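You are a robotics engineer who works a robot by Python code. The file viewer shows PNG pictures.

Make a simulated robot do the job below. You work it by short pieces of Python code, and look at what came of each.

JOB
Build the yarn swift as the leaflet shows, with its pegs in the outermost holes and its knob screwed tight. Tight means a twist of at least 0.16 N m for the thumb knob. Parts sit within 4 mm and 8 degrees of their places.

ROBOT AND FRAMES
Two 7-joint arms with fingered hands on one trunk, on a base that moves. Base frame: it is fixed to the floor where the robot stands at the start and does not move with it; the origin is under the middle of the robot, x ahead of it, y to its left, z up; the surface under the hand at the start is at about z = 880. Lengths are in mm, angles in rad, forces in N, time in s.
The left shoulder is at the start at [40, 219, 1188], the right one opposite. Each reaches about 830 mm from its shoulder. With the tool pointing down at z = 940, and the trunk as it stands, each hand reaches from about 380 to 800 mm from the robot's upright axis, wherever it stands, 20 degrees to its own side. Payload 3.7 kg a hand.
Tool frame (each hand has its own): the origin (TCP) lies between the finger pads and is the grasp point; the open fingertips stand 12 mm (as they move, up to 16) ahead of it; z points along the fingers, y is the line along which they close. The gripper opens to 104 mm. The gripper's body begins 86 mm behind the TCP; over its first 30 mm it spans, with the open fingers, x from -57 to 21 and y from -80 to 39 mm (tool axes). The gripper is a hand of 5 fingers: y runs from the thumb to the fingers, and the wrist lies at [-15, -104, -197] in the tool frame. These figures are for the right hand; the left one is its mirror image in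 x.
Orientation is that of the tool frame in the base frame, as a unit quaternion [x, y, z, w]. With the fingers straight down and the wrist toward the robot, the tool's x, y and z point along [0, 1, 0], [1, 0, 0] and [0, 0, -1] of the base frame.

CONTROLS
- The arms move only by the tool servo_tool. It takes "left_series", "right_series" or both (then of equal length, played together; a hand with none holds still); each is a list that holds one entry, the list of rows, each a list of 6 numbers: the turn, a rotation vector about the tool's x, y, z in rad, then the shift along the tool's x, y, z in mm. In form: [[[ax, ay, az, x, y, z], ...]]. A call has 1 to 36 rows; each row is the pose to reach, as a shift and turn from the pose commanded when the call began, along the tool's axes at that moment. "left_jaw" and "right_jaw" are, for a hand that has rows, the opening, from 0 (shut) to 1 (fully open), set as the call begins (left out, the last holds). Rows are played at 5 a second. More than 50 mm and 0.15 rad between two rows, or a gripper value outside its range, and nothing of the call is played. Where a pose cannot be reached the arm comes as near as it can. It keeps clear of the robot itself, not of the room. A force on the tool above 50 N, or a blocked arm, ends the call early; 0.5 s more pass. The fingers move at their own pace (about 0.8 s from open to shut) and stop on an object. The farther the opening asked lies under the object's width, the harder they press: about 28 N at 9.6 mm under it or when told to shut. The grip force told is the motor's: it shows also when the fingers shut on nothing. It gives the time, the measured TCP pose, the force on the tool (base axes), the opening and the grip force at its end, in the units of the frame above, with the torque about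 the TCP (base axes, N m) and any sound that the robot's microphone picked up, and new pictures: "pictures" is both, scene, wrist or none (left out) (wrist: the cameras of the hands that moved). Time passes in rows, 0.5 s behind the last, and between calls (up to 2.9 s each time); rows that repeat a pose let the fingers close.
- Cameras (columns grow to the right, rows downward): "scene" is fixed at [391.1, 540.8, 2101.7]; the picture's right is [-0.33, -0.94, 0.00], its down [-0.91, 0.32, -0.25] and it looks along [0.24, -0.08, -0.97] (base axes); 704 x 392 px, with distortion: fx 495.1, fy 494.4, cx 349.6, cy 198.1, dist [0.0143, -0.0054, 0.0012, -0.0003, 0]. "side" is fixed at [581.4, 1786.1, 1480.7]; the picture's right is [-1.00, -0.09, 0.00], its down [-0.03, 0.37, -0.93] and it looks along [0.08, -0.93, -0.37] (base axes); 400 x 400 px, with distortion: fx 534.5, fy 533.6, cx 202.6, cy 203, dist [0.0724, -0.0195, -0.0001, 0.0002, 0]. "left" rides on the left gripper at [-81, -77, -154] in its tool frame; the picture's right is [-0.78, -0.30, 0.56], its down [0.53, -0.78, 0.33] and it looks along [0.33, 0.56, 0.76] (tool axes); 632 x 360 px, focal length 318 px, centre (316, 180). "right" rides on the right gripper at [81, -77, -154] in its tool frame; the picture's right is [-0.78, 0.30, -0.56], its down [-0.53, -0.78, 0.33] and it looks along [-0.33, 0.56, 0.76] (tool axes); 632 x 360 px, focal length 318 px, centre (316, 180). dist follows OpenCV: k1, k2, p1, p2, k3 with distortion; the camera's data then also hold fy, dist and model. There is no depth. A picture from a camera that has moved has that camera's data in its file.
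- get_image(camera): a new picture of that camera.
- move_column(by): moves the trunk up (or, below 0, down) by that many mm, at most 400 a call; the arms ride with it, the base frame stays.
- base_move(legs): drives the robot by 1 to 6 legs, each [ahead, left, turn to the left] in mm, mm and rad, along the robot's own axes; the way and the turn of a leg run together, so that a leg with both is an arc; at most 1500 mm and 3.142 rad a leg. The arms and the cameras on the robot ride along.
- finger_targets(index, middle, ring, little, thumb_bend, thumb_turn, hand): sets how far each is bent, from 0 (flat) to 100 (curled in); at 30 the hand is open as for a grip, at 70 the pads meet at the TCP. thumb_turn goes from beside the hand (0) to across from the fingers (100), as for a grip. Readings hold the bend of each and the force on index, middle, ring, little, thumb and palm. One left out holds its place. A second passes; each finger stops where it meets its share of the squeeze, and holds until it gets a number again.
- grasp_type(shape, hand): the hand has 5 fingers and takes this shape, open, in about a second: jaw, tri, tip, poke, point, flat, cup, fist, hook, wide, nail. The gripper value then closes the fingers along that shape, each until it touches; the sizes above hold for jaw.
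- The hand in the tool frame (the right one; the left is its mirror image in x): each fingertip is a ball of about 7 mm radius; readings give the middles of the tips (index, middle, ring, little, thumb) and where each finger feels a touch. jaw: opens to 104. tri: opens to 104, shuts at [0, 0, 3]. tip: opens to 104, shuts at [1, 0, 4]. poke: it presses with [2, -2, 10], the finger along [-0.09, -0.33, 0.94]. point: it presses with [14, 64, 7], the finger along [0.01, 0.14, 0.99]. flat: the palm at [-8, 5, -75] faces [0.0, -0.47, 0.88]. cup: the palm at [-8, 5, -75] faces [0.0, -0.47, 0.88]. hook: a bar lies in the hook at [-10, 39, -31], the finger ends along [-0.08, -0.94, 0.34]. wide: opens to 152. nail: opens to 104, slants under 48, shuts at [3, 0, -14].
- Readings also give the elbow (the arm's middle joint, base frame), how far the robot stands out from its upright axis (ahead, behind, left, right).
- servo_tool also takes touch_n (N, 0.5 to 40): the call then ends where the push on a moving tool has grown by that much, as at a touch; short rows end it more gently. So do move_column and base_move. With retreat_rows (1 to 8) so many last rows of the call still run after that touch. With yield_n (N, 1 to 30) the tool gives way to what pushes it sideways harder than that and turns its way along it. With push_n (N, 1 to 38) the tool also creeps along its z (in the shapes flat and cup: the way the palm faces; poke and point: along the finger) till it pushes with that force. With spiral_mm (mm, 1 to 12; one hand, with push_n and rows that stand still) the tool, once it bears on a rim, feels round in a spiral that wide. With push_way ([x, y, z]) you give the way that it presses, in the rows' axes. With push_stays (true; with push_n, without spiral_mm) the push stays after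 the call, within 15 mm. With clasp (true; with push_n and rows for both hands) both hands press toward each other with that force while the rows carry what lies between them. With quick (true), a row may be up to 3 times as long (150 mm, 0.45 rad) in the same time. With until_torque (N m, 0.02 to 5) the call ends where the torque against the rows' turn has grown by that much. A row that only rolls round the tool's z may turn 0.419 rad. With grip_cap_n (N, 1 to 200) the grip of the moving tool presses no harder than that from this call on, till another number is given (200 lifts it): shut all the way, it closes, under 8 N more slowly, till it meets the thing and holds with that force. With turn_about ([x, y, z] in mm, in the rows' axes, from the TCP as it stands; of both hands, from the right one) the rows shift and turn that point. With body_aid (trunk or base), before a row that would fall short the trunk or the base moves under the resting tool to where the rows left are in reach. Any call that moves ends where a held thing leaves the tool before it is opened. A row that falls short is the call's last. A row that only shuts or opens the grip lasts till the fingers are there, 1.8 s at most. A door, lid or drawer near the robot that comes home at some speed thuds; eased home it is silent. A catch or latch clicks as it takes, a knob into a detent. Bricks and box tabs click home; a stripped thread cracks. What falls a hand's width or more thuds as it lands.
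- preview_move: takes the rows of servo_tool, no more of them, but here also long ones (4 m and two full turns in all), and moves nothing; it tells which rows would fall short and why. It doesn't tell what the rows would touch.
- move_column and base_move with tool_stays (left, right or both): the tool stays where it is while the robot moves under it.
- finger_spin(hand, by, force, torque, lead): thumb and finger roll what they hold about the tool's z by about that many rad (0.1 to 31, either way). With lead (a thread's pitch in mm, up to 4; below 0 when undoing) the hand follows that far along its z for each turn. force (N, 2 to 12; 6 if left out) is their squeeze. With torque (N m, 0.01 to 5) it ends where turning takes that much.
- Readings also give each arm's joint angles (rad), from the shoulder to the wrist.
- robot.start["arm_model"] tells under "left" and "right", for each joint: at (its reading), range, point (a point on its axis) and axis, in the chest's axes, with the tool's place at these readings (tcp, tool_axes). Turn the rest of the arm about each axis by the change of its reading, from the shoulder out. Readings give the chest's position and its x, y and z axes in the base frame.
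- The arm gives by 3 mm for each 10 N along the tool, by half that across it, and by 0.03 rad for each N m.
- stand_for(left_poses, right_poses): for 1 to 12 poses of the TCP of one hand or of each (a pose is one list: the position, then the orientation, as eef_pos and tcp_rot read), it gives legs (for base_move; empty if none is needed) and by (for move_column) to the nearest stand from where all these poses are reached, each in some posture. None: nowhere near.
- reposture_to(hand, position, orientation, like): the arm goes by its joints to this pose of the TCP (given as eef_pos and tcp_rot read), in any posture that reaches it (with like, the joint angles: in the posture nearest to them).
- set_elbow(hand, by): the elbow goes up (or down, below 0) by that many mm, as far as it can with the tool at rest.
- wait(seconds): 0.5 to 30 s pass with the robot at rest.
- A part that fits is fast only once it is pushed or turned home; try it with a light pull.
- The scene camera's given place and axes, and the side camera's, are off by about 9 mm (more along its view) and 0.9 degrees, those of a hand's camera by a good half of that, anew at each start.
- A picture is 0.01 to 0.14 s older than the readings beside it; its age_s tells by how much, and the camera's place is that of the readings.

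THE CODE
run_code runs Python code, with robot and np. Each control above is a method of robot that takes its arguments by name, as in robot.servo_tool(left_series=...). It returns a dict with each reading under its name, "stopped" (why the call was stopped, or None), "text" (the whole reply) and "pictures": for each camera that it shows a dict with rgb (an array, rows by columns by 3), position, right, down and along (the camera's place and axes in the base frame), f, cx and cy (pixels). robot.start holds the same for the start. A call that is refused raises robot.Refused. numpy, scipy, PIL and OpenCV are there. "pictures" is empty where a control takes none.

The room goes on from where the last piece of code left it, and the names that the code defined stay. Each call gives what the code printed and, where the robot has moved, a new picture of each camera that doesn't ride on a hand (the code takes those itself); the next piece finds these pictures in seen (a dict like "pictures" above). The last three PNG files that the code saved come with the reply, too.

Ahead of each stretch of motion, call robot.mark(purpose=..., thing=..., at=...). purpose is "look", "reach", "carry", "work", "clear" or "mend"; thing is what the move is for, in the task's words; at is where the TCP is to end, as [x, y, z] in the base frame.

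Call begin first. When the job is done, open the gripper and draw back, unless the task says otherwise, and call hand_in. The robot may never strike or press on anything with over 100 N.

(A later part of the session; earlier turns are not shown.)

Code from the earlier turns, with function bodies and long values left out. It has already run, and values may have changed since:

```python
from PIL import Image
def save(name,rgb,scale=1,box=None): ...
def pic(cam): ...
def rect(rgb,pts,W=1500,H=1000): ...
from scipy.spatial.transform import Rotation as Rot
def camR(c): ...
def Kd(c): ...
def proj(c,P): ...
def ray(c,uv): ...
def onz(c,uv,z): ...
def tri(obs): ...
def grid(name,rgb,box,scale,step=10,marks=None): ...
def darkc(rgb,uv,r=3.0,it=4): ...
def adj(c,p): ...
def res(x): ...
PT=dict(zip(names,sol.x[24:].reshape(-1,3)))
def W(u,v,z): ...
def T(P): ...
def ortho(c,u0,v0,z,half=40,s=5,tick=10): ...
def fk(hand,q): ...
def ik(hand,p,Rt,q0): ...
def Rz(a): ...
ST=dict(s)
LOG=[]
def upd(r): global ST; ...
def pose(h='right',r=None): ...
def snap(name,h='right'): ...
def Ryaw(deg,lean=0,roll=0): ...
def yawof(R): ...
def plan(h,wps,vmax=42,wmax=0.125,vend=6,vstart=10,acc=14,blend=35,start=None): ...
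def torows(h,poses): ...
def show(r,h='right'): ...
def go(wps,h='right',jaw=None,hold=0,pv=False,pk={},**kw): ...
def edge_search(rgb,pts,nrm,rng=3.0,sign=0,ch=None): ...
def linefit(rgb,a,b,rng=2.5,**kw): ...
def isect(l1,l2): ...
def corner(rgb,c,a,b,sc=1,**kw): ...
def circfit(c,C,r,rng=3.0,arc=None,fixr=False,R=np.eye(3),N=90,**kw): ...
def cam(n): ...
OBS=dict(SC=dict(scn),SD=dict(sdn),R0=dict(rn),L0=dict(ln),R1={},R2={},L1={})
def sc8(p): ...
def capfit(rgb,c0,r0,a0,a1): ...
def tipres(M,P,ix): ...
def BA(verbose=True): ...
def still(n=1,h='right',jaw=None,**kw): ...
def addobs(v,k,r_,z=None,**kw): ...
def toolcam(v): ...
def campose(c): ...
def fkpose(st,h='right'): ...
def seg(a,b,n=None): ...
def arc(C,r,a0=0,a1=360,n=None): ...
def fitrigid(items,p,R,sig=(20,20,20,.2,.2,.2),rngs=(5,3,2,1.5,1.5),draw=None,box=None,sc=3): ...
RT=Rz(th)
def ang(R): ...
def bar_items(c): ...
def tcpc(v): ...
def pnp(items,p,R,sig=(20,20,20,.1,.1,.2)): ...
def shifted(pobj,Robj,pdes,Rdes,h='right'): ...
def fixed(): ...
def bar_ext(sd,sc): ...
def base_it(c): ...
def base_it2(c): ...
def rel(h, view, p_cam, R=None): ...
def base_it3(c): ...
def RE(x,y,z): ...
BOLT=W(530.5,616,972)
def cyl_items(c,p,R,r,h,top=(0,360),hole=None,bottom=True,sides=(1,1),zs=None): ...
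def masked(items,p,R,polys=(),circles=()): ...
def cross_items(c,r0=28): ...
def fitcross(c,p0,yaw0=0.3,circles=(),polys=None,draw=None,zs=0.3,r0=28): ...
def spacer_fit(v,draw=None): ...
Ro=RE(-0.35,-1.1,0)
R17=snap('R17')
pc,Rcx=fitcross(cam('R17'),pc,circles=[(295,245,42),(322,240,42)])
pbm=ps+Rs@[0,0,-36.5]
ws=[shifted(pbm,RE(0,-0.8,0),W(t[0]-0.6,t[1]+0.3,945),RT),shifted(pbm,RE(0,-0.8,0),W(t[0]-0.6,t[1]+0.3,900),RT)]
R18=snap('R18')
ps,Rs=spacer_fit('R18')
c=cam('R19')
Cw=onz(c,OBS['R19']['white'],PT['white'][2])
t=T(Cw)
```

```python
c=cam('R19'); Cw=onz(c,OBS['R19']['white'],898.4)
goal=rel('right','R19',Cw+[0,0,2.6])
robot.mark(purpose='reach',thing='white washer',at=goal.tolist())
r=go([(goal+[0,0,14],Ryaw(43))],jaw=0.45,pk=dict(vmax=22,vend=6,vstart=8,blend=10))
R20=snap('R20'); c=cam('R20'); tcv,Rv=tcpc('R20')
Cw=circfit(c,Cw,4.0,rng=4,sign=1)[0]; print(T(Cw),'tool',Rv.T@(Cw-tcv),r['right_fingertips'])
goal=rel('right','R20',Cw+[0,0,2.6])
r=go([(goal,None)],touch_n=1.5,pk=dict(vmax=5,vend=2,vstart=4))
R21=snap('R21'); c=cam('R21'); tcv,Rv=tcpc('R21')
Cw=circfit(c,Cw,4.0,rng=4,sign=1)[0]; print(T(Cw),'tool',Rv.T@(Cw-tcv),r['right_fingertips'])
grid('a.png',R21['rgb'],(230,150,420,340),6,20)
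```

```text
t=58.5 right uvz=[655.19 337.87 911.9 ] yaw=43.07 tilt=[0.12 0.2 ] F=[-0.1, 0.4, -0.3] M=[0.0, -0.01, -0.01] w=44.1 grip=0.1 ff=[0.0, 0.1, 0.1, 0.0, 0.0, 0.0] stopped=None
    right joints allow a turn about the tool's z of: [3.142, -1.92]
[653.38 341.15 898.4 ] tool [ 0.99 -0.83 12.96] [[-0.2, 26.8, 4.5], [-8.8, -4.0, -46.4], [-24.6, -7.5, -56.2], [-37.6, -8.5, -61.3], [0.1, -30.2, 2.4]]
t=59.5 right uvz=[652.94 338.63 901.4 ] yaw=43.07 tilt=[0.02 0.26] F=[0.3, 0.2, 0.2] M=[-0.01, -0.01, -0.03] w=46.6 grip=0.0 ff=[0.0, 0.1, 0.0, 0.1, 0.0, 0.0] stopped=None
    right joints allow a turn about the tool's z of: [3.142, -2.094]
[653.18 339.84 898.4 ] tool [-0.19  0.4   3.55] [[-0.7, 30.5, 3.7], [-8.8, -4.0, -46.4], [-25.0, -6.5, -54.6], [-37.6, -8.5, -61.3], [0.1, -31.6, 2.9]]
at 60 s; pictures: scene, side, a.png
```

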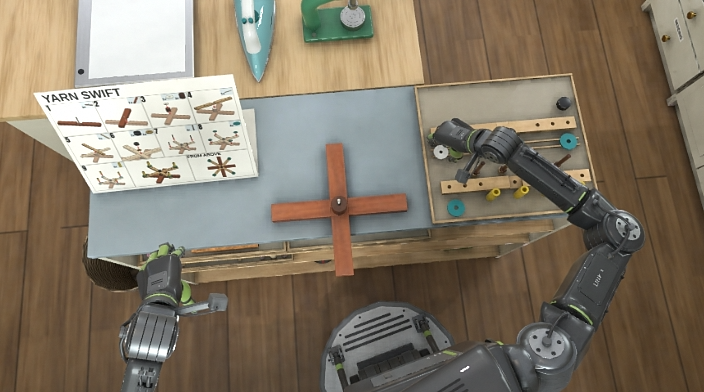

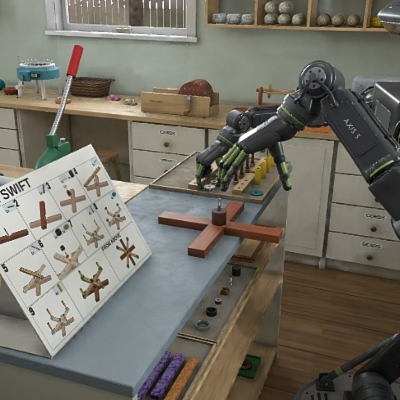

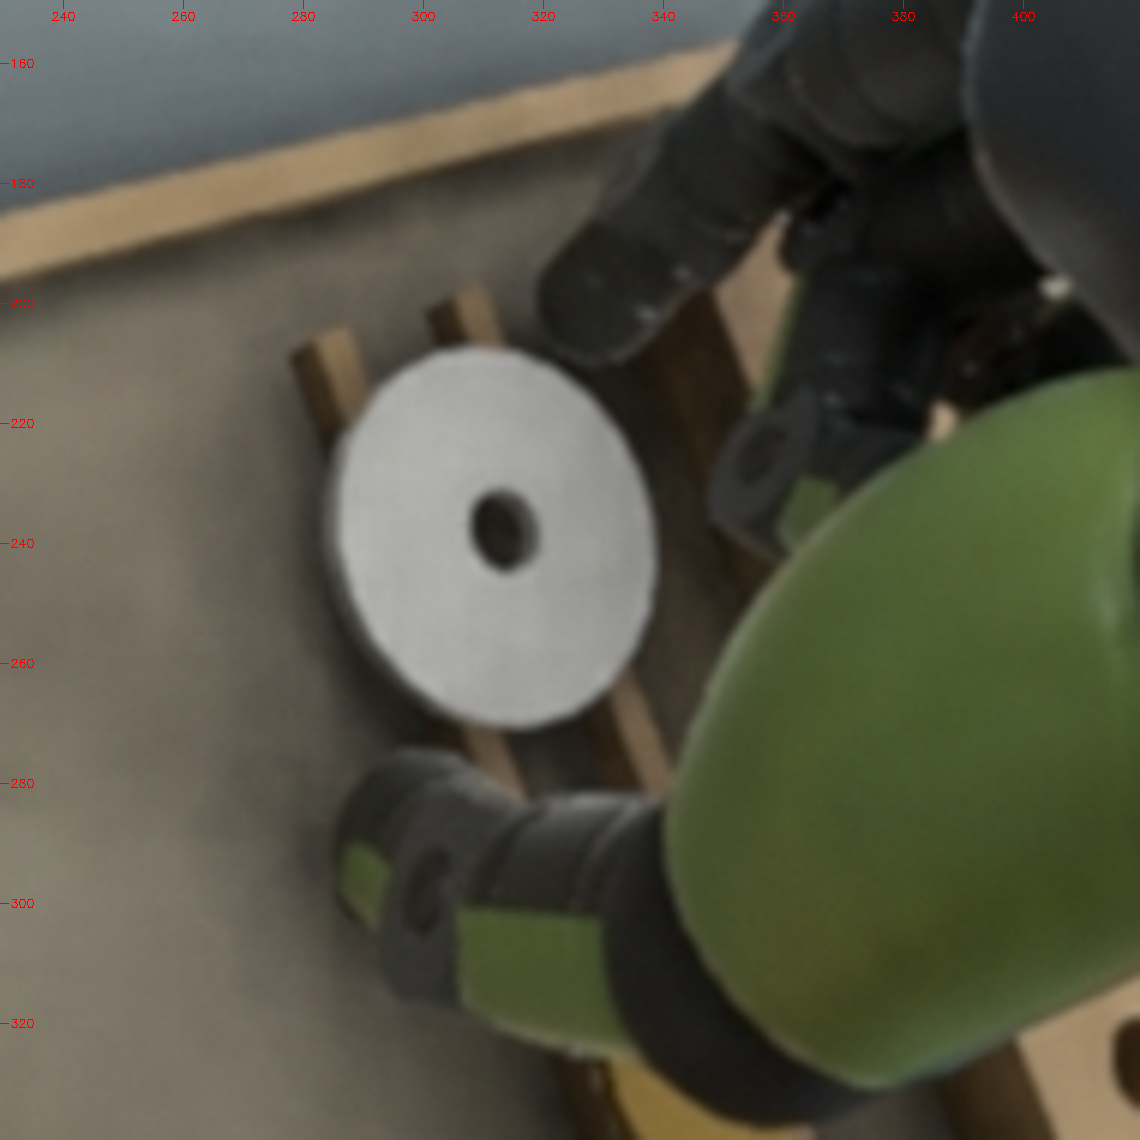

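```python
r=upd(robot.servo_tool(right_series=[[[0,0,0,0,0,0.8]]*4],right_jaw=0.0,grip_cap_n=7)); show(r); print(r['right_fingertips'])
R22=snap('R22')
def disc_fit(v,r_,hole,p0t=(0,0,4),zs=0.4,draw=None,R0=None,rngs=(4,3,2,1.5,1.5),sign=0,tilt=.15):
    c=cam(v); tcv,Rv=tcpc(v); p0=tcv+Rv@np.array(p0t,float); R0=RT if R0 is None else R0
    d=R0.T@(c['position']-p0); a=np.degrees(np.arctan2(d[1],d[0]))
    its=[(c,arc((0,0,0),r_,a-85,a+50)),(c,arc((0,0,0),r_,a+85,a+275)),(c,arc((0,0,0),hole,a-100,a+100,n=24))]
    pp,RR,sdv,er=fitrigid(its,p0,R0,sig=(5,5,zs,tilt,tilt,1e-4),rngs=rngs,draw=draw,box=(240,170,400,320),sc=7); print(v,T(pp),ang(RR),sdv,er,'tool',Rv.T@(pp-tcv)); return pp,RR
disc_fit('R21',19.1,4.2,(0,0.4,3.55)); disc_fit('R22',19.1,4.2,(0,0,3))
if r['right_finger_force']>4:
    p,R=pose()
    robot.mark(purpose='carry',thing='white washer',at=(BOLT+[0,0,14]).tolist())
    r=go([(p+[0,0,30],None)],pk=dict(vstart=4,acc=6,vend=12))
    R23=snap('R23'); disc_fit('R23',19.1,4.2,(0,0,3),zs=1)
    Image.fromarray(np.hstack([R22['rgb'][150:340,230:420],R23['rgb'][150:340,230:420]])).resize((1520,760),Image.BICUBIC).save('a.png')
```

```text
t=61.5 right uvz=[653.1  339.19 901.  ] yaw=43.07 tilt=[0.02 0.26] F=[0.2, -0.1, -0.2] M=[0.0, 0.02, -0.01] w=35.5 grip=6.8 ff=[5.7, 0.0, 0.0, 0.0, 5.8, 0.0] stopped=None
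    right joints allow a turn about the tool's z of: [3.142, -2.094]
[[0.1, 23.6, 2.6], [-8.8, -3.9, -57.1], [-25.5, -6.9, -64.1], [-36.3, -7.3, -68.5], [0.3, -23.1, 1.8]]
R21 [653.24 339.85 898.35] [ 0.25 -0.07 -0.  ] [0.24 0.09 0.35 0.57 0.42 0.01] [0.09, -0.05, -0.2] tool [-0.23  0.45  3.6 ]
R22 [653.27 340.62 899.31] [-0.22 -0.36  0.  ] [0.24 0.09 0.35 0.63 0.48 0.01] [0.1, -0.04, -0.14] tool [-0.84  0.51  2.94]
t=62.9 right uvz=[652.91 338.32 923.5 ] yaw=42.91 tilt=[0.02 0.26] F=[0.2, 0.1, 0.9] M=[0.01, -0.01, 0.01] w=14.5 grip=0.0 ff=[0.0, 0.0, 0.0, 0.0, 0.1, 0.0] stopped=stopped in row 4 (right hand): the held thing left the tool; the commanded pose is now the measured one
    right joints allow a turn about the tool's z of: [3.142, -2.094] | stopped in row 4 (right hand): the held thing left the tool; the commanded pose is now the measured one
R23 [654.01 339.31 921.94] [-1.14 -3.34  0.03] [0.54 0.23 0.81 1.42 0.86 0.01] [-0.38, -0.16, -0.4] tool [-2.03 -0.37  3.41]
at 63 s; pictures: scene, side, a.png
```

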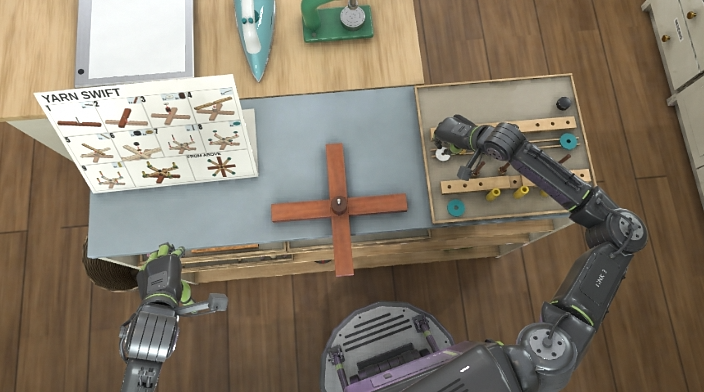

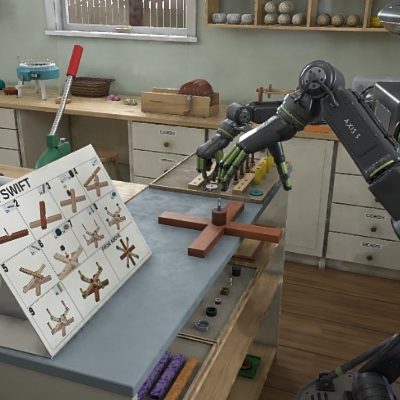

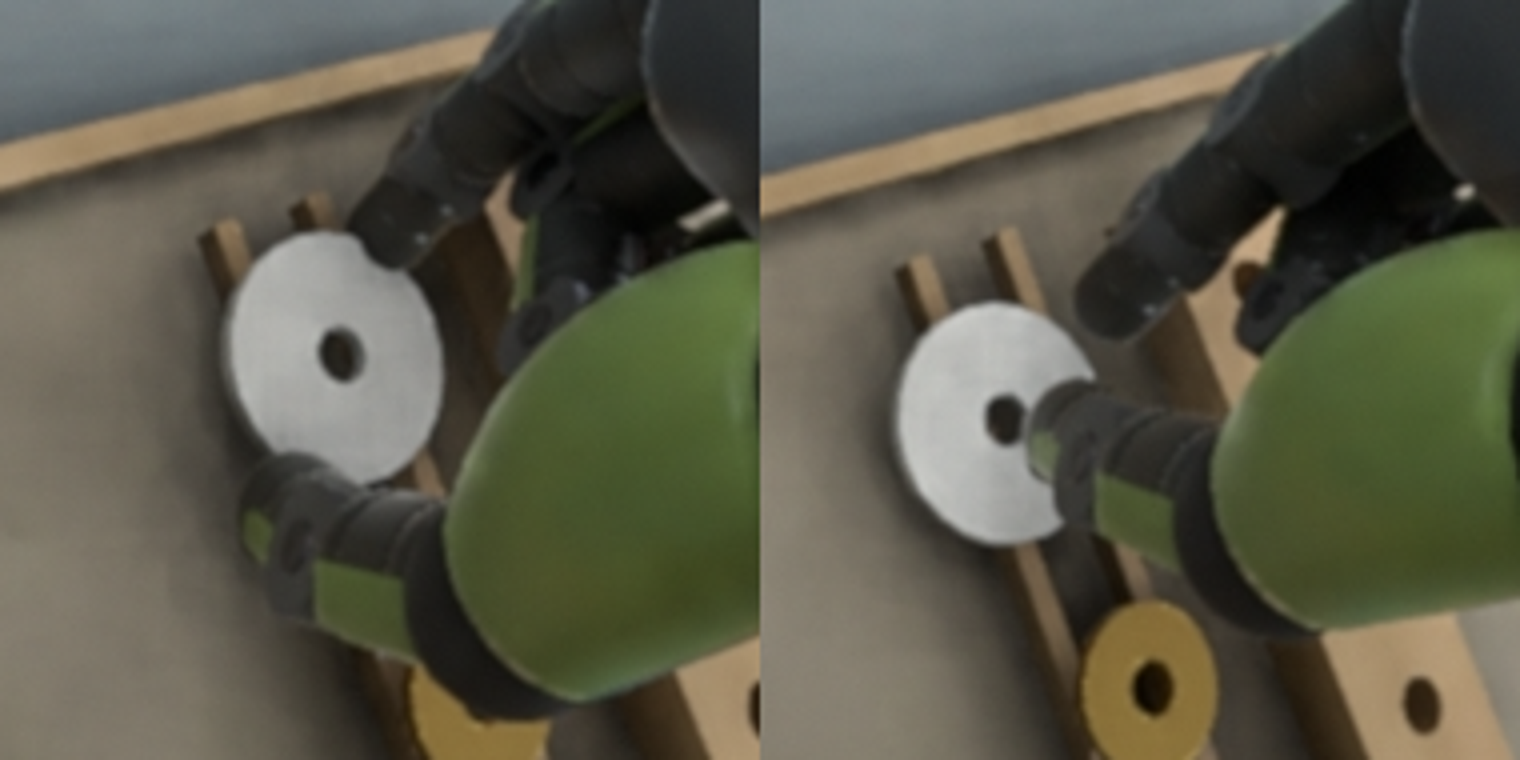

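```python
c=cam('R23'); tcv,Rv=tcpc('R23')
C0=onz(c,(230+(1005-760)/4-.5,150+420/4-.5),898.4)
d=c['position']-C0; a=np.degrees(np.arctan2(d[1],d[0]))
print(circfit(c,C0,19.2,arc=[(a-170,a+60)],sign=-1))
Cw=circfit(c,C0,19.2,arc=[(a-170,a+60)],sign=-1,fixr=True)[0]; print(T(Cw),'tool',Rv.T@(Cw-tcv),T(tcv),ST['right_fingertips'],ST['right_bend'])
t=T(Cw)
Image.fromarray(np.hstack([ortho(c,t[0],t[1],z,half=45,s=7,tick=5) for z in (898.4,895)])).save('a.png')
grid('b.png',R22['rgb'],(270,175,360,320),10,10,marks=proj(cam('R22'),np.array(R22['st']['right_fingertips'])@tcpc('R22')[1].T+tcpc('R22')[0]))
print([l for l in LOG[-2]['text'].split('\n') if l.startswith('right')])
```

```text
(array([711.19, 166.23, 898.4 ]), np.float64(19.221047399716994), 0.0862028424268719, 58)
[648.38 336.19 898.4 ] tool [-0.52 -6.61 26.95] [652.9  341.03 925.35] [[0.0, 15.2, 4.9], [-8.8, -4.1, -48.4], [-25.6, -7.1, -56.3], [-35.7, -8.0, -62.2], [-0.1, -15.1, 2.9]] [63.0, 93.0, 95.0, 96.0, 64.0, 100.0]
['right_eef_pos: [716.5, 168.0, 901.0]', 'right_tcp_rot: [0.509, 0.861, 0.001, -0.002]', 'right_contact_force: [0.2, -0.1, -0.2]', 'right_mean force: [-0.14, 0.15, 0.03]', 'right_moment: [0.0, 0.02, -0.01]', 'right_width: 35.5', 'right_finger_force: 6.8', 'right_shape: tip', 'right_bend: [57.0, 99.0, 100.0, 100.0, 57.0, 100.0]', 'right_finger forces: [5.7, 0.0, 0.0, 0.0, 5.8, 0.0]', 'right_fingertips: [[0.1, 23.6, 2.6], [-8.8, -3.9, -57.1], [-25.5, -6.9, -64.1], [-36.3, -7.3, -68.5], [0.3, -23.1, 1.8]]', 'right_touch: [[0.3, 18.7, 3.0], -, -, -, [-0.6, -18.4, 2.8]]', 'right_joint angles: [1.004, 1.044, -1.084, 1.658, 1.264, -0.93, 0.059]', 'right_elbow: [370.7, -31.1, 1103.1]', "right joints allow a turn about the tool's z of: [3.142, -2.094]"]
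at 63 s; pictures: a.png, b.png
```

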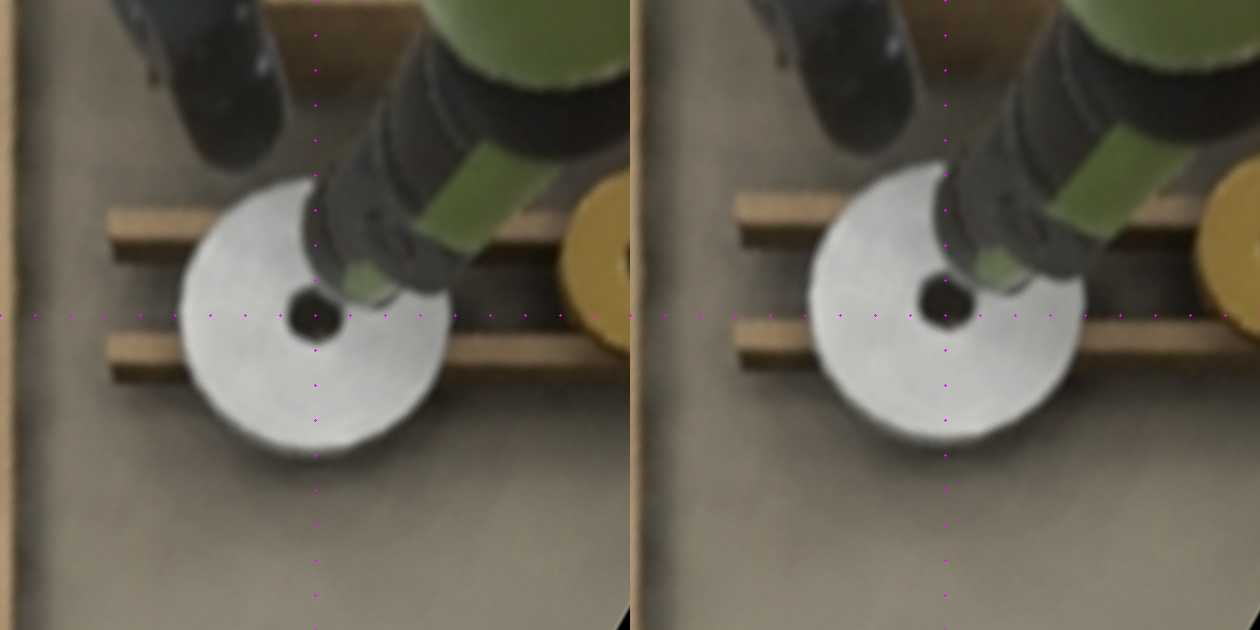

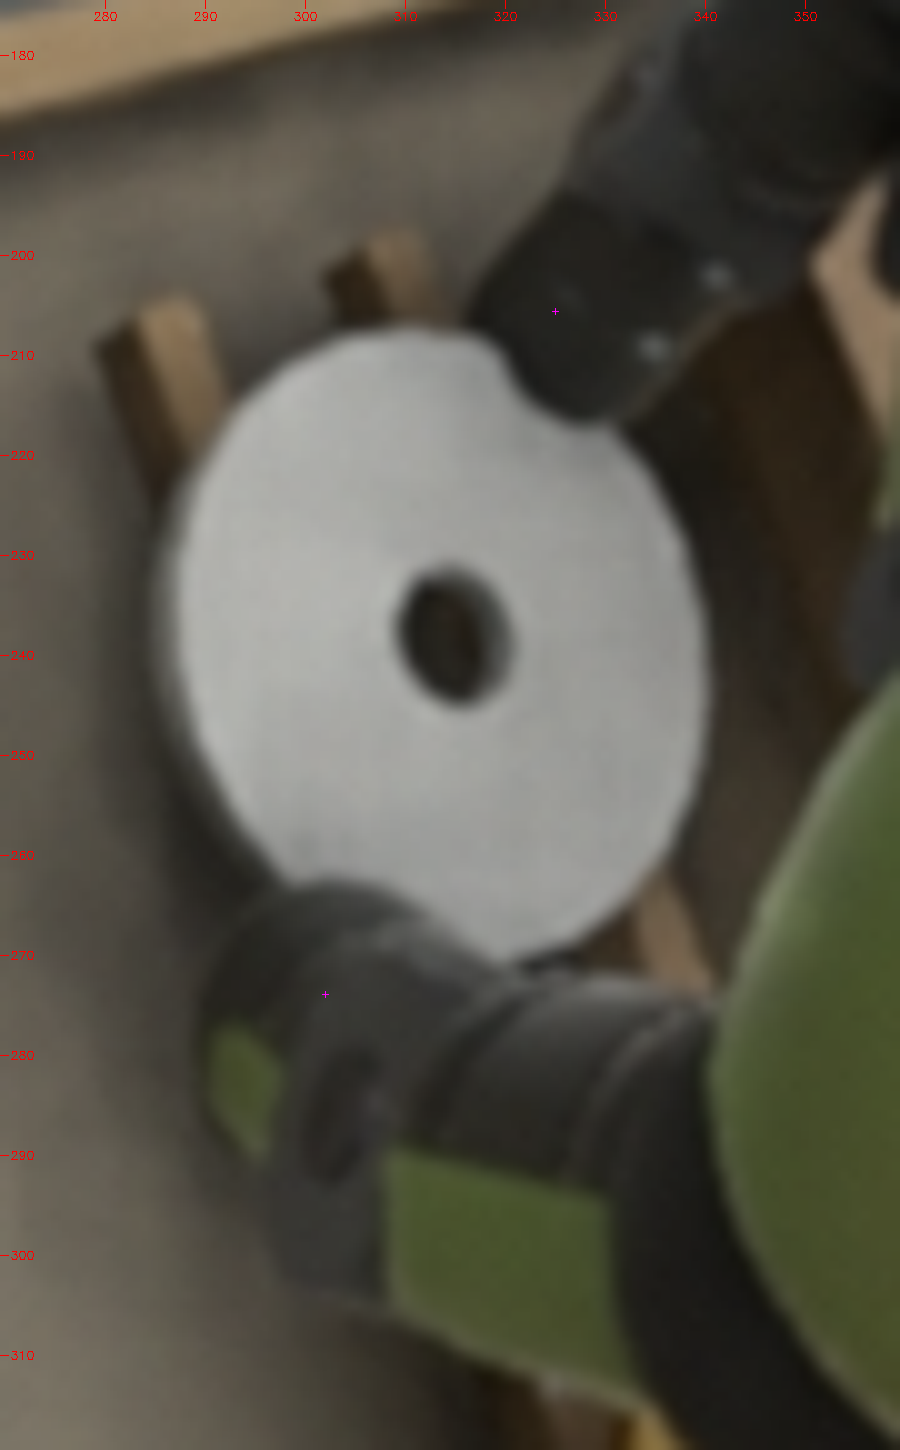

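```python
def show(r,h='right'):
    p,R=pose(h,r)
    tl=Rot.from_matrix(Ryaw(yawof(R)).T@R).as_rotvec()
    print(f"t={r['clock']} {h} uvz={T(p)} yaw={yawof(R):.1f} tilt={np.degrees(tl[:2])} F={r.get(h+'_mean force',r[h+'_contact_force'])} M={r[h+'_moment']} w={r[h+'_width']} ff={r[h+'_finger forces']} stop={(r['stopped'] or '')[:75]}")
    known=('clock','left_','right_','trunk travel','robot x','stands out','chest ','right joints allow','left joints allow','stopped in row')
    ex=[l for l in r['text'].split('\n') if not l.startswith(known) or l.startswith(h+'_touch')]
    if ex: print('   ',' | '.join(ex))
print([ (l['right_width'],l['right_fingertips']) for l in LOG if l.get('right_shape')=='tri' and l['right_finger_force']<1])
goal=rel('right','R23',Cw+[0,0,1.1])
robot.mark(purpose='mend',thing='white washer',at=goal.tolist())
r=upd(robot.grasp_type(shape='tri',hand='right'))
r=go([(goal+[0,0,22],Ryaw(12,-2)),(goal+[0,0,13],Ryaw(0,-2.7))],jaw=0.40,pk=dict(vmax=30,wmax=0.13,vend=8,vstart=15,blend=10),hold=1)
R24=snap('R24'); c=cam('R24'); tcv,Rv=tcpc('R24')
Cw=circfit(c,Cw,4.1,rng=4,sign=1)[0]; print(T(Cw),'tool',Rv.T@(Cw-tcv),r['right_fingertips'])
tips=np.array(r['right_fingertips'])@Rv.T+tcv; print([T(x)-T(Cw) for x in tips[[0,1,4]]])
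grid('a.png',R24['rgb'],(230,150,420,340),6,20)
```

```text
[(98.0, [[9.0, 58.3, 3.5], [-9.1, 58.7, 3.5], [-24.6, -6.4, -53.1], [-35.6, -9.9, -56.9], [0.4, -59.2, 1.6]]), (57.3, [[8.9, 35.0, 4.3], [-8.5, 35.7, 4.4], [-25.3, -6.3, -55.2], [-36.6, -8.6, -61.5], [0.2, -37.9, 3.5]]), (37.0, [[9.5, 23.8, 4.4], [-9.1, 22.7, 3.4], [-24.7, -4.9, -64.5], [-37.2, -5.7, -71.5], [-0.3, -30.7, 2.6]]), (54.1, [[9.4, 33.9, 3.9], [-9.3, 33.9, 3.2], [-25.3, -7.0, -55.1], [-37.6, -8.5, -61.3], [0.1, -35.7, 2.0]])]
t=66.5 right uvz=[647.03 335.07 910.8 ] yaw=-0.1 tilt=[-2.5   0.23] F=[-0.2, -0.2, 0.5] M=[0.02, 0.0, 0.02] w=40.3 ff=[0.1, 0.0, 0.0, 0.0, 0.0, 0.0] stop=
[646.97 334.4  898.4 ] tool [-0.95 -1.13 13.89] [[8.6, 28.3, 4.3], [-7.4, 28.7, 3.8], [-25.0, -7.3, -54.7], [-36.1, -8.9, -60.5], [0.1, -29.0, 2.8]]
[array([28.98,  9.51, 10.91]), array([29.35, -6.49, 11.4 ]), array([-28.34,   1.04,   9.83])]
at 67 s; pictures: scene, side, a.png
```

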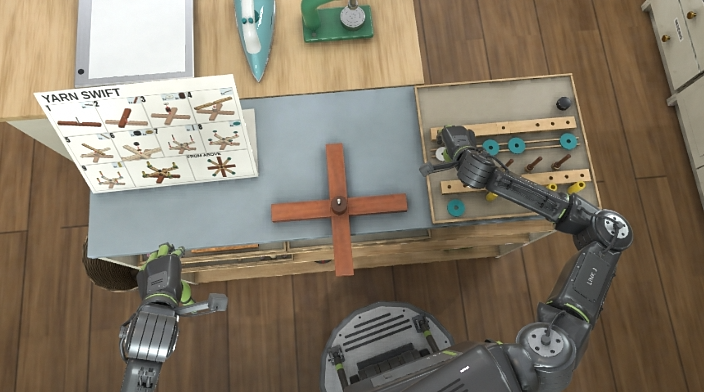

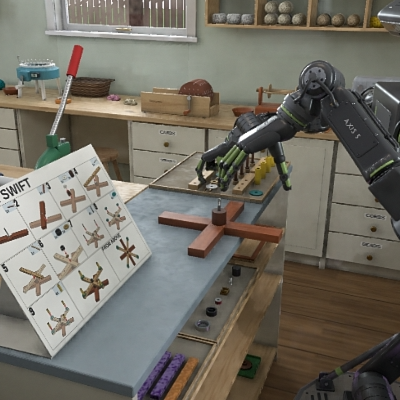

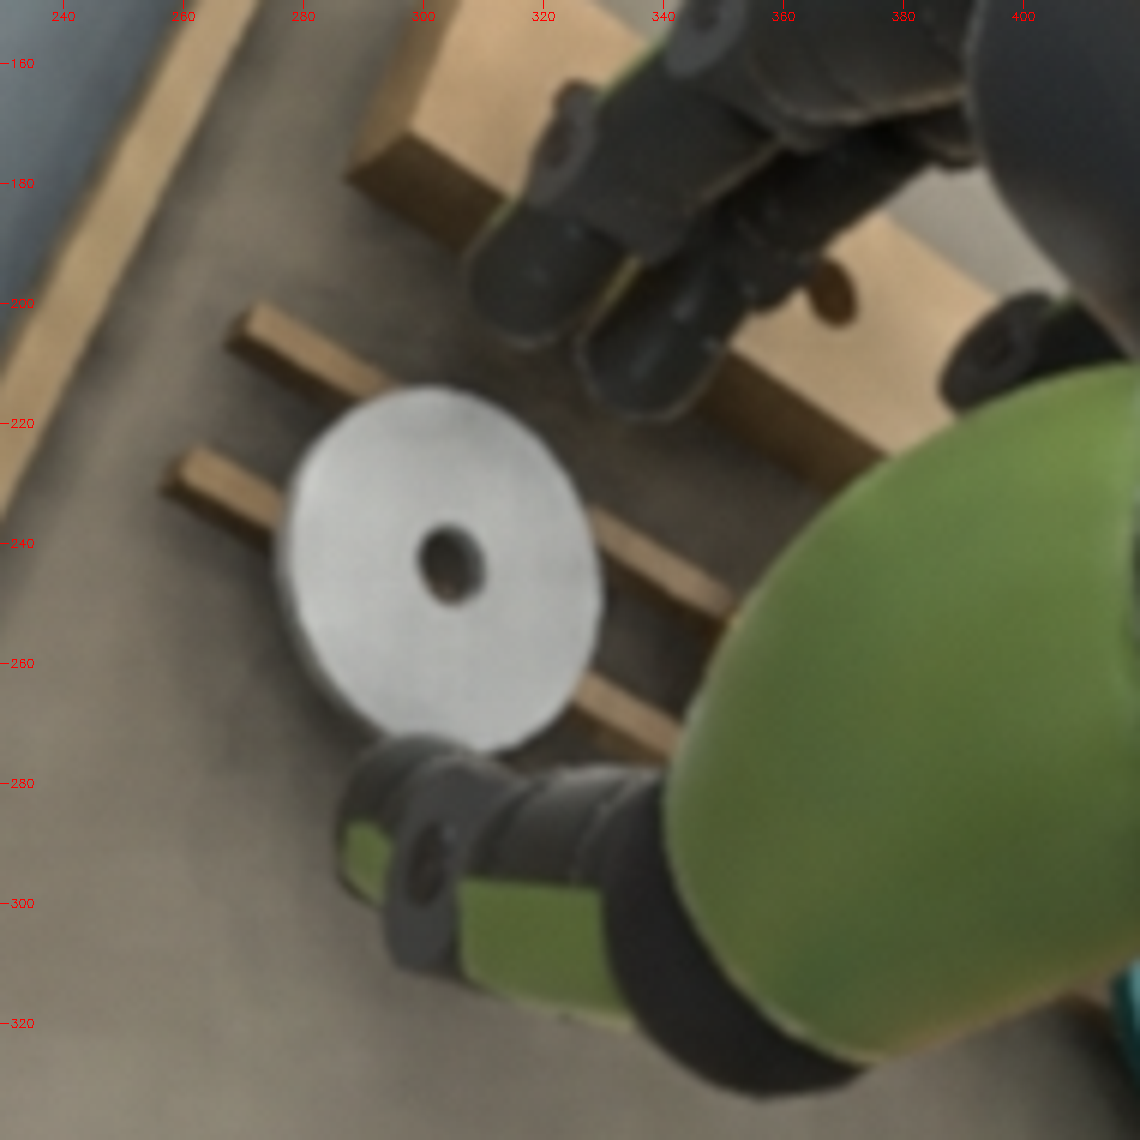

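```python
p,R=pose()
r=go([(p+W(-2.5,-0.6,-4),None),(p+W(-2.5,-0.6,-13),None)],touch_n=2,pk=dict(vmax=4,vend=2,vstart=3,blend=1))
R25=snap('R25'); c=cam('R25'); tcv,Rv=tcpc('R25')
Cw=circfit(c,Cw,4.1,rng=4,sign=1)[0]; tips=np.array(r['right_fingertips'])@Rv.T+tcv; print(T(Cw),[T(x)-T(Cw) for x in tips[[0,1,4]]])
if (tips[[0,1,4],2]-Cw[2]).max()<-0.5:
    r=still(3,jaw=0,grip_cap_n=5); print(r['right_fingertips'])
R26=snap('R26')
Image.fromarray(np.hstack([R25['rgb'][150:340,230:420],R26['rgb'][150:340,230:420]])).resize((1520,760),Image.BICUBIC).save('a.png')
```

```text
t=68.0 right uvz=[646.36 334.07 904.2 ] yaw=0.0 tilt=[-2.59  0.16] F=[-0.2, 0.0, -0.1] M=[0.0, 0.01, 0.0] w=40.2 ff=[0.0, 0.1, 0.0, 0.1, 0.1, 0.0] stop=stopped in row 5 (right hand): the force on the tool changed by as much as 
[646.  333.7 898.4] [array([27.63,  8.96,  2.47]), array([27.03, -8.54,  2.6 ]), array([-29.68,   0.45,   1.45])]
at 68 s; pictures: scene, side, a.png
```

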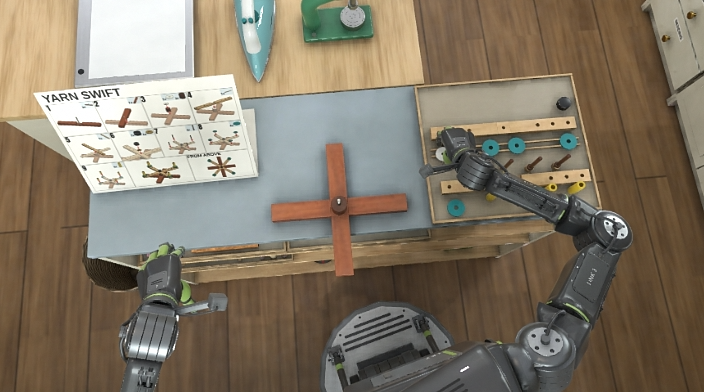

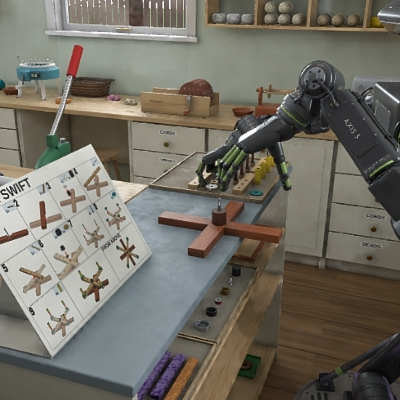

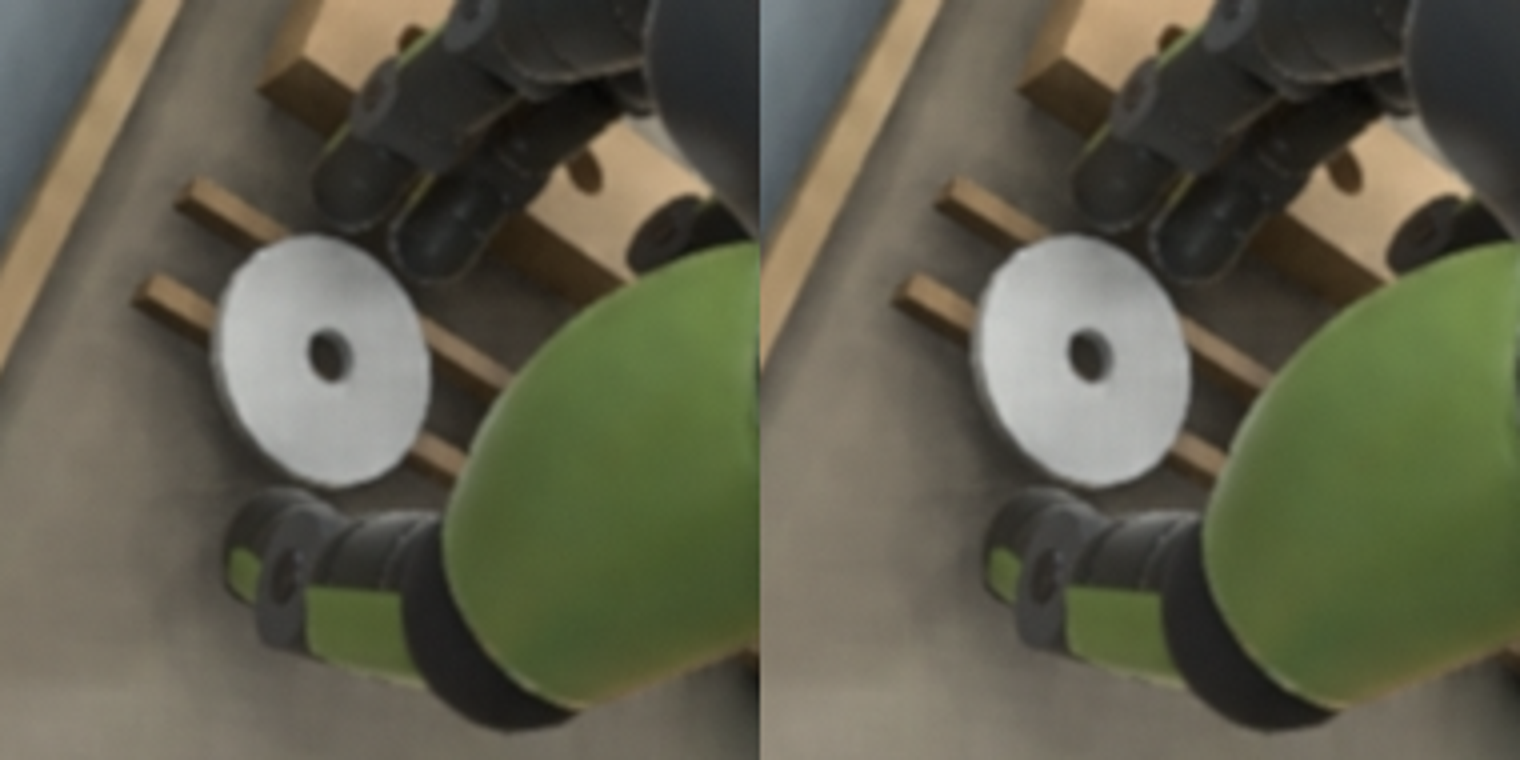

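```python
p,R=pose()
r=upd(robot.servo_tool(right_series=[torows('right',[(p+W(-0.3,0,-z),R) for z in (0.3,0.6,1.6,2.8,3.8,4.6,4.6)])],right_jaw=0.355,touch_n=3.5)); show(r)
R25=snap('R25b'); c=cam('R25b'); tcv,Rv=tcpc('R25b')
Cw=circfit(c,Cw,4.1,rng=4,sign=1)[0]; tips=np.array(r['right_fingertips'])@Rv.T+tcv; print(T(Cw),[T(x)-T(Cw) for x in tips[[0,1,4]]])
print('B0',T(circfit(c,PT['B0'],4.7,rng=4,sign=1)[0]), 'B1',T(circfit(c,PT['B1'],4.7,rng=4,sign=1)[0]))
if (tips[[0,1,4],2]-Cw[2]).max()<-0.5:
    r=still(3,jaw=0,grip_cap_n=5); print(r['right_fingertips'])
R26=snap('R26')
Image.fromarray(np.hstack([R25['rgb'][150:340,230:420],R26['rgb'][150:340,230:420]])).resize((1520,760),Image.BICUBIC).save('a.png')
```

```text
t=69.9 right uvz=[645.   334.55 902.9 ] yaw=0.0 tilt=[-2.91  0.2 ] F=[0.1, 0.1, 0.7] M=[0.0, -0.06, 0.03] w=35.7 ff=[0.1, 1.0, 0.0, 0.0, 0.0, 0.1] stop=stopped in row 7 (right hand): the force on the tool changed by as much as 
    right_touch: [-, [-8.9, 43.0, 0.0], -, -, -]
[645.24 336.32 898.4 ] [array([26.83,  8.32,  0.73]), array([25.15, -9.27,  0.02]), array([-27.06,  -0.14,  -0.88])]
B0 [702.7  340.7  904.49] B1 [702.36 301.6  904.46]
at 70 s; pictures: scene, side, a.png
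```

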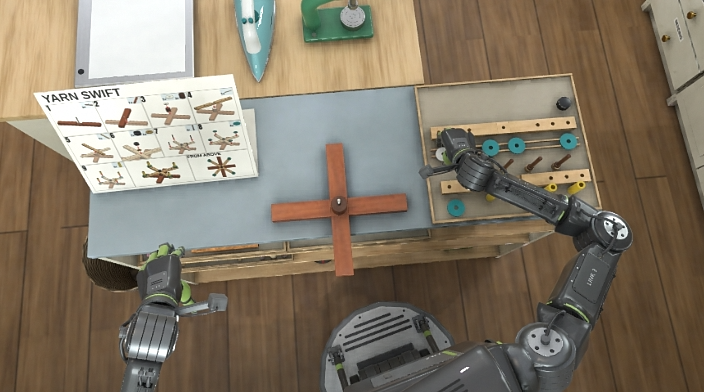

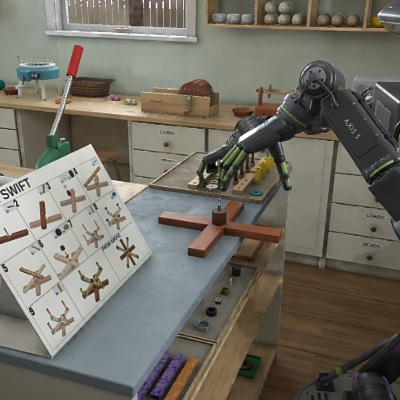

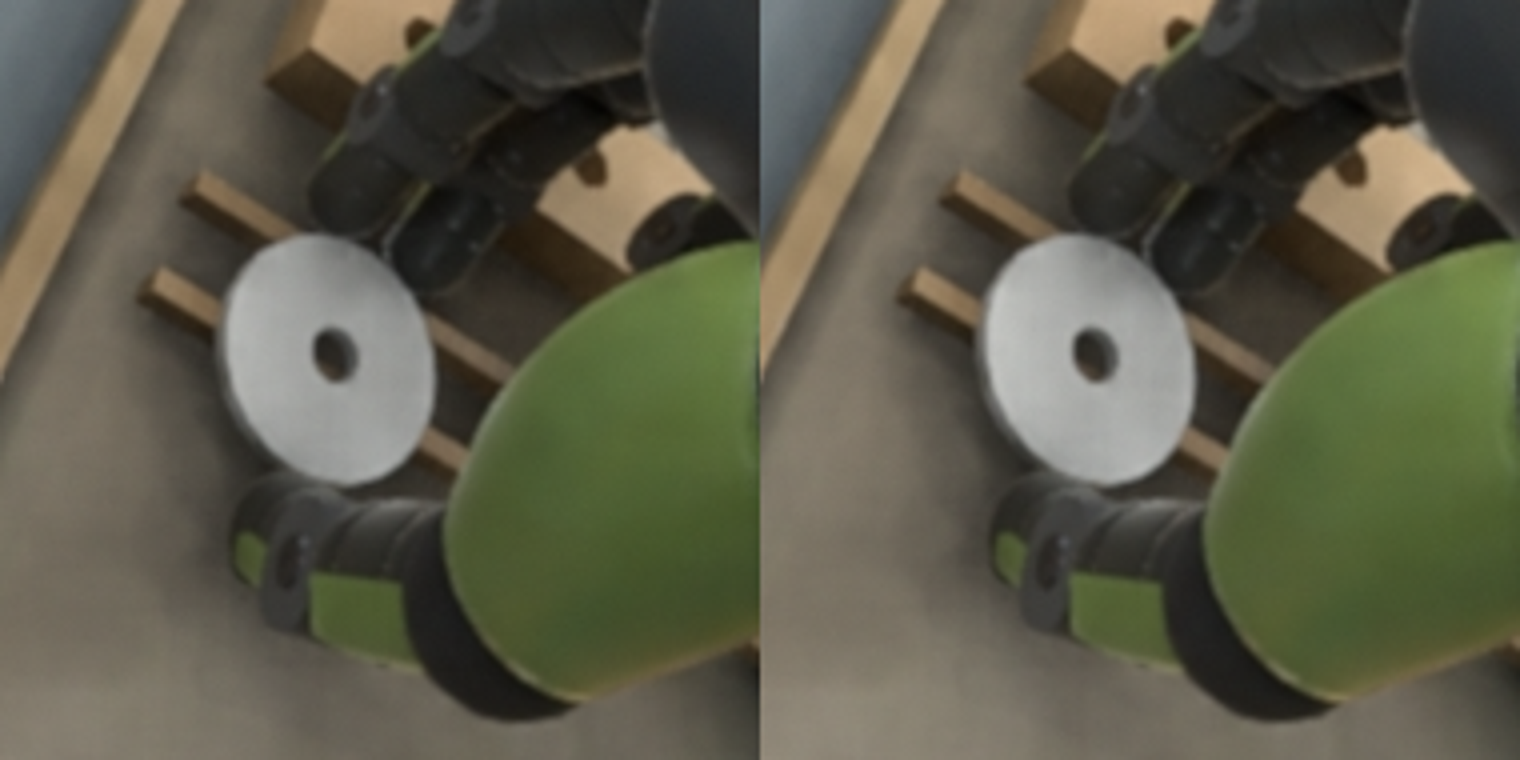

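```python
p,R=pose()
r=upd(robot.servo_tool(right_series=[torows('right',[(p+W(du,0,-z),R) for du,z in ((-1.2,0),(-2.2,0.8),(-2.6,1.7),(-2.6,2.3),(-2.6,2.3))])],right_jaw=0.32,grip_cap_n=5)); show(r)
R25=snap('R25c'); c=cam('R25c'); tcv,Rv=tcpc('R25c')
Cw,Rw=disc_fit('R25c',19.1,4.2,Rv.T@(Cw+W(-2,0,0)-tcv),zs=1); tips=np.array(r['right_fingertips'])@Rv.T+tcv; print(T(Cw),[T(x)-T(Cw) for x in tips[[0,1,4]]])
grid('a.png',R25['rgb'],(250,170,400,320),7,20)
```

```text
t=71.5 right uvz=[643.15 334.09 900.8 ] yaw=-0.1 tilt=[-3.07  0.22] F=[2.1, -1.2, 3.9] M=[-0.05, -0.03, 0.01] w=33.5 ff=[1.5, 3.4, 0.0, 0.0, 1.9, 0.0] stop=
    right_touch: [[8.1, 21.1, 4.4], [-8.3, 19.2, 7.7], -, -, [1.9, -19.2, 5.9]]
R25c [645.01 336.46 898.54] [-0.42  0.32 -0.  ] [0.26 0.38 0.59 0.55 0.61 0.01] [0.05, 0.01, -0.11] tool [0.16 1.77 3.46]
[645.01 336.46 898.54] [array([23.5 ,  9.48,  0.96]), array([22.82, -9.33,  1.16]), array([-24.32,  -0.1 ,  -1.56])]
at 71 s; pictures: scene, side, a.png
```

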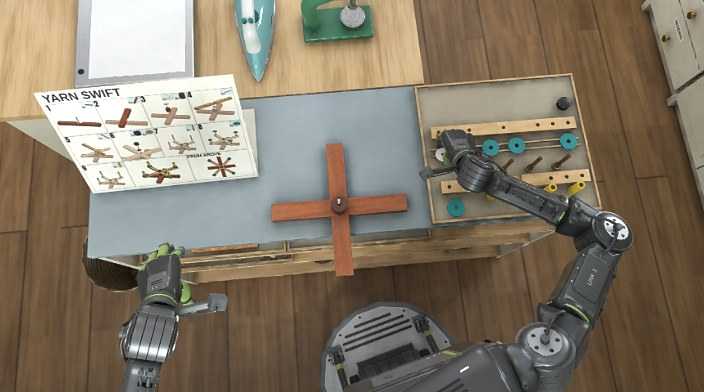

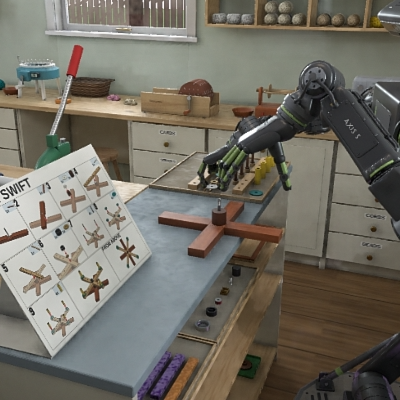

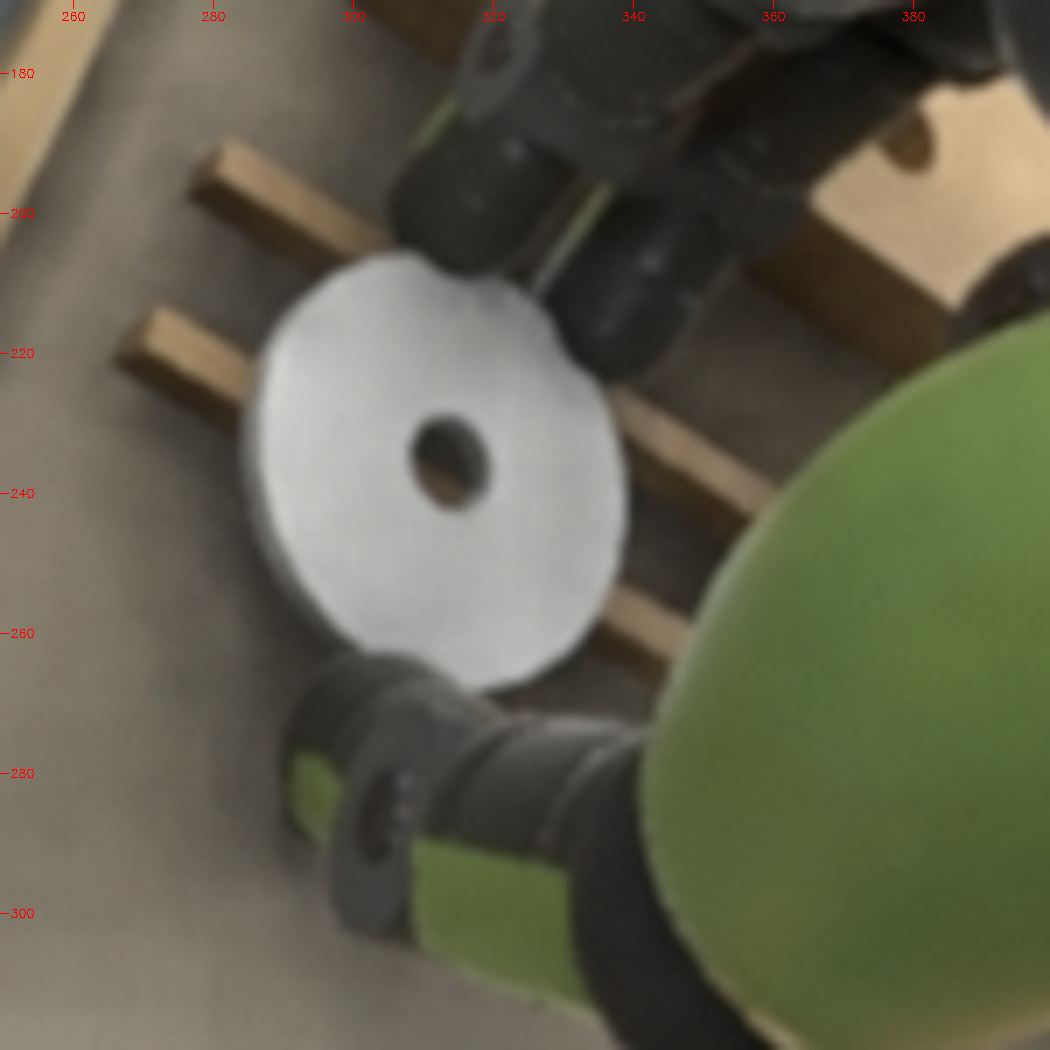

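```python
p,R=pose()
robot.mark(purpose='carry',thing='white washer',at=(p+[0,0,12]).tolist())
r=upd(robot.servo_tool(right_series=[torows('right',[(p+W(0.5,0,z),R) for z in (1.5,4,8,12)])])); show(r)
R25=snap('R25d'); c=cam('R25d'); tcv,Rv=tcpc('R25d')
Cw,Rw=disc_fit('R25d',19.1,4.2,(0.2,1.5,4),zs=1); tips=np.array(r['right_fingertips'])@Rv.T+tcv; print([Rw.T@(x-Cw) for x in tips[[0,1,4]]])
grid('a.png',R25['rgb'],(250,170,400,320),7,20)
```

```text
t=73.0 right uvz=[640.59 333.23 912.1 ] yaw=-0.1 tilt=[-2.76  0.18] F=[0.6, 0.0, 0.6] M=[-0.01, -0.03, -0.03] w=32.9 ff=[0.0, 0.1, 0.1, 0.0, 0.1, 0.0] stop=stopped in row 4 (right hand): the held thing left the tool; the commanded 
R25d [643.46 334.77 908.12] [-3.78  8.42 -0.28] [0.46 0.57 0.94 1.01 1.02 0.01] [0.23, 0.06, 0.01] tool [0.22 1.51 3.8 ]
[array([20.93,  8.33,  4.84]), array([22.62, -9.65,  4.13]), array([-24.52,   0.13,  -3.42])]
at 73 s; pictures: scene, side, a.png
```

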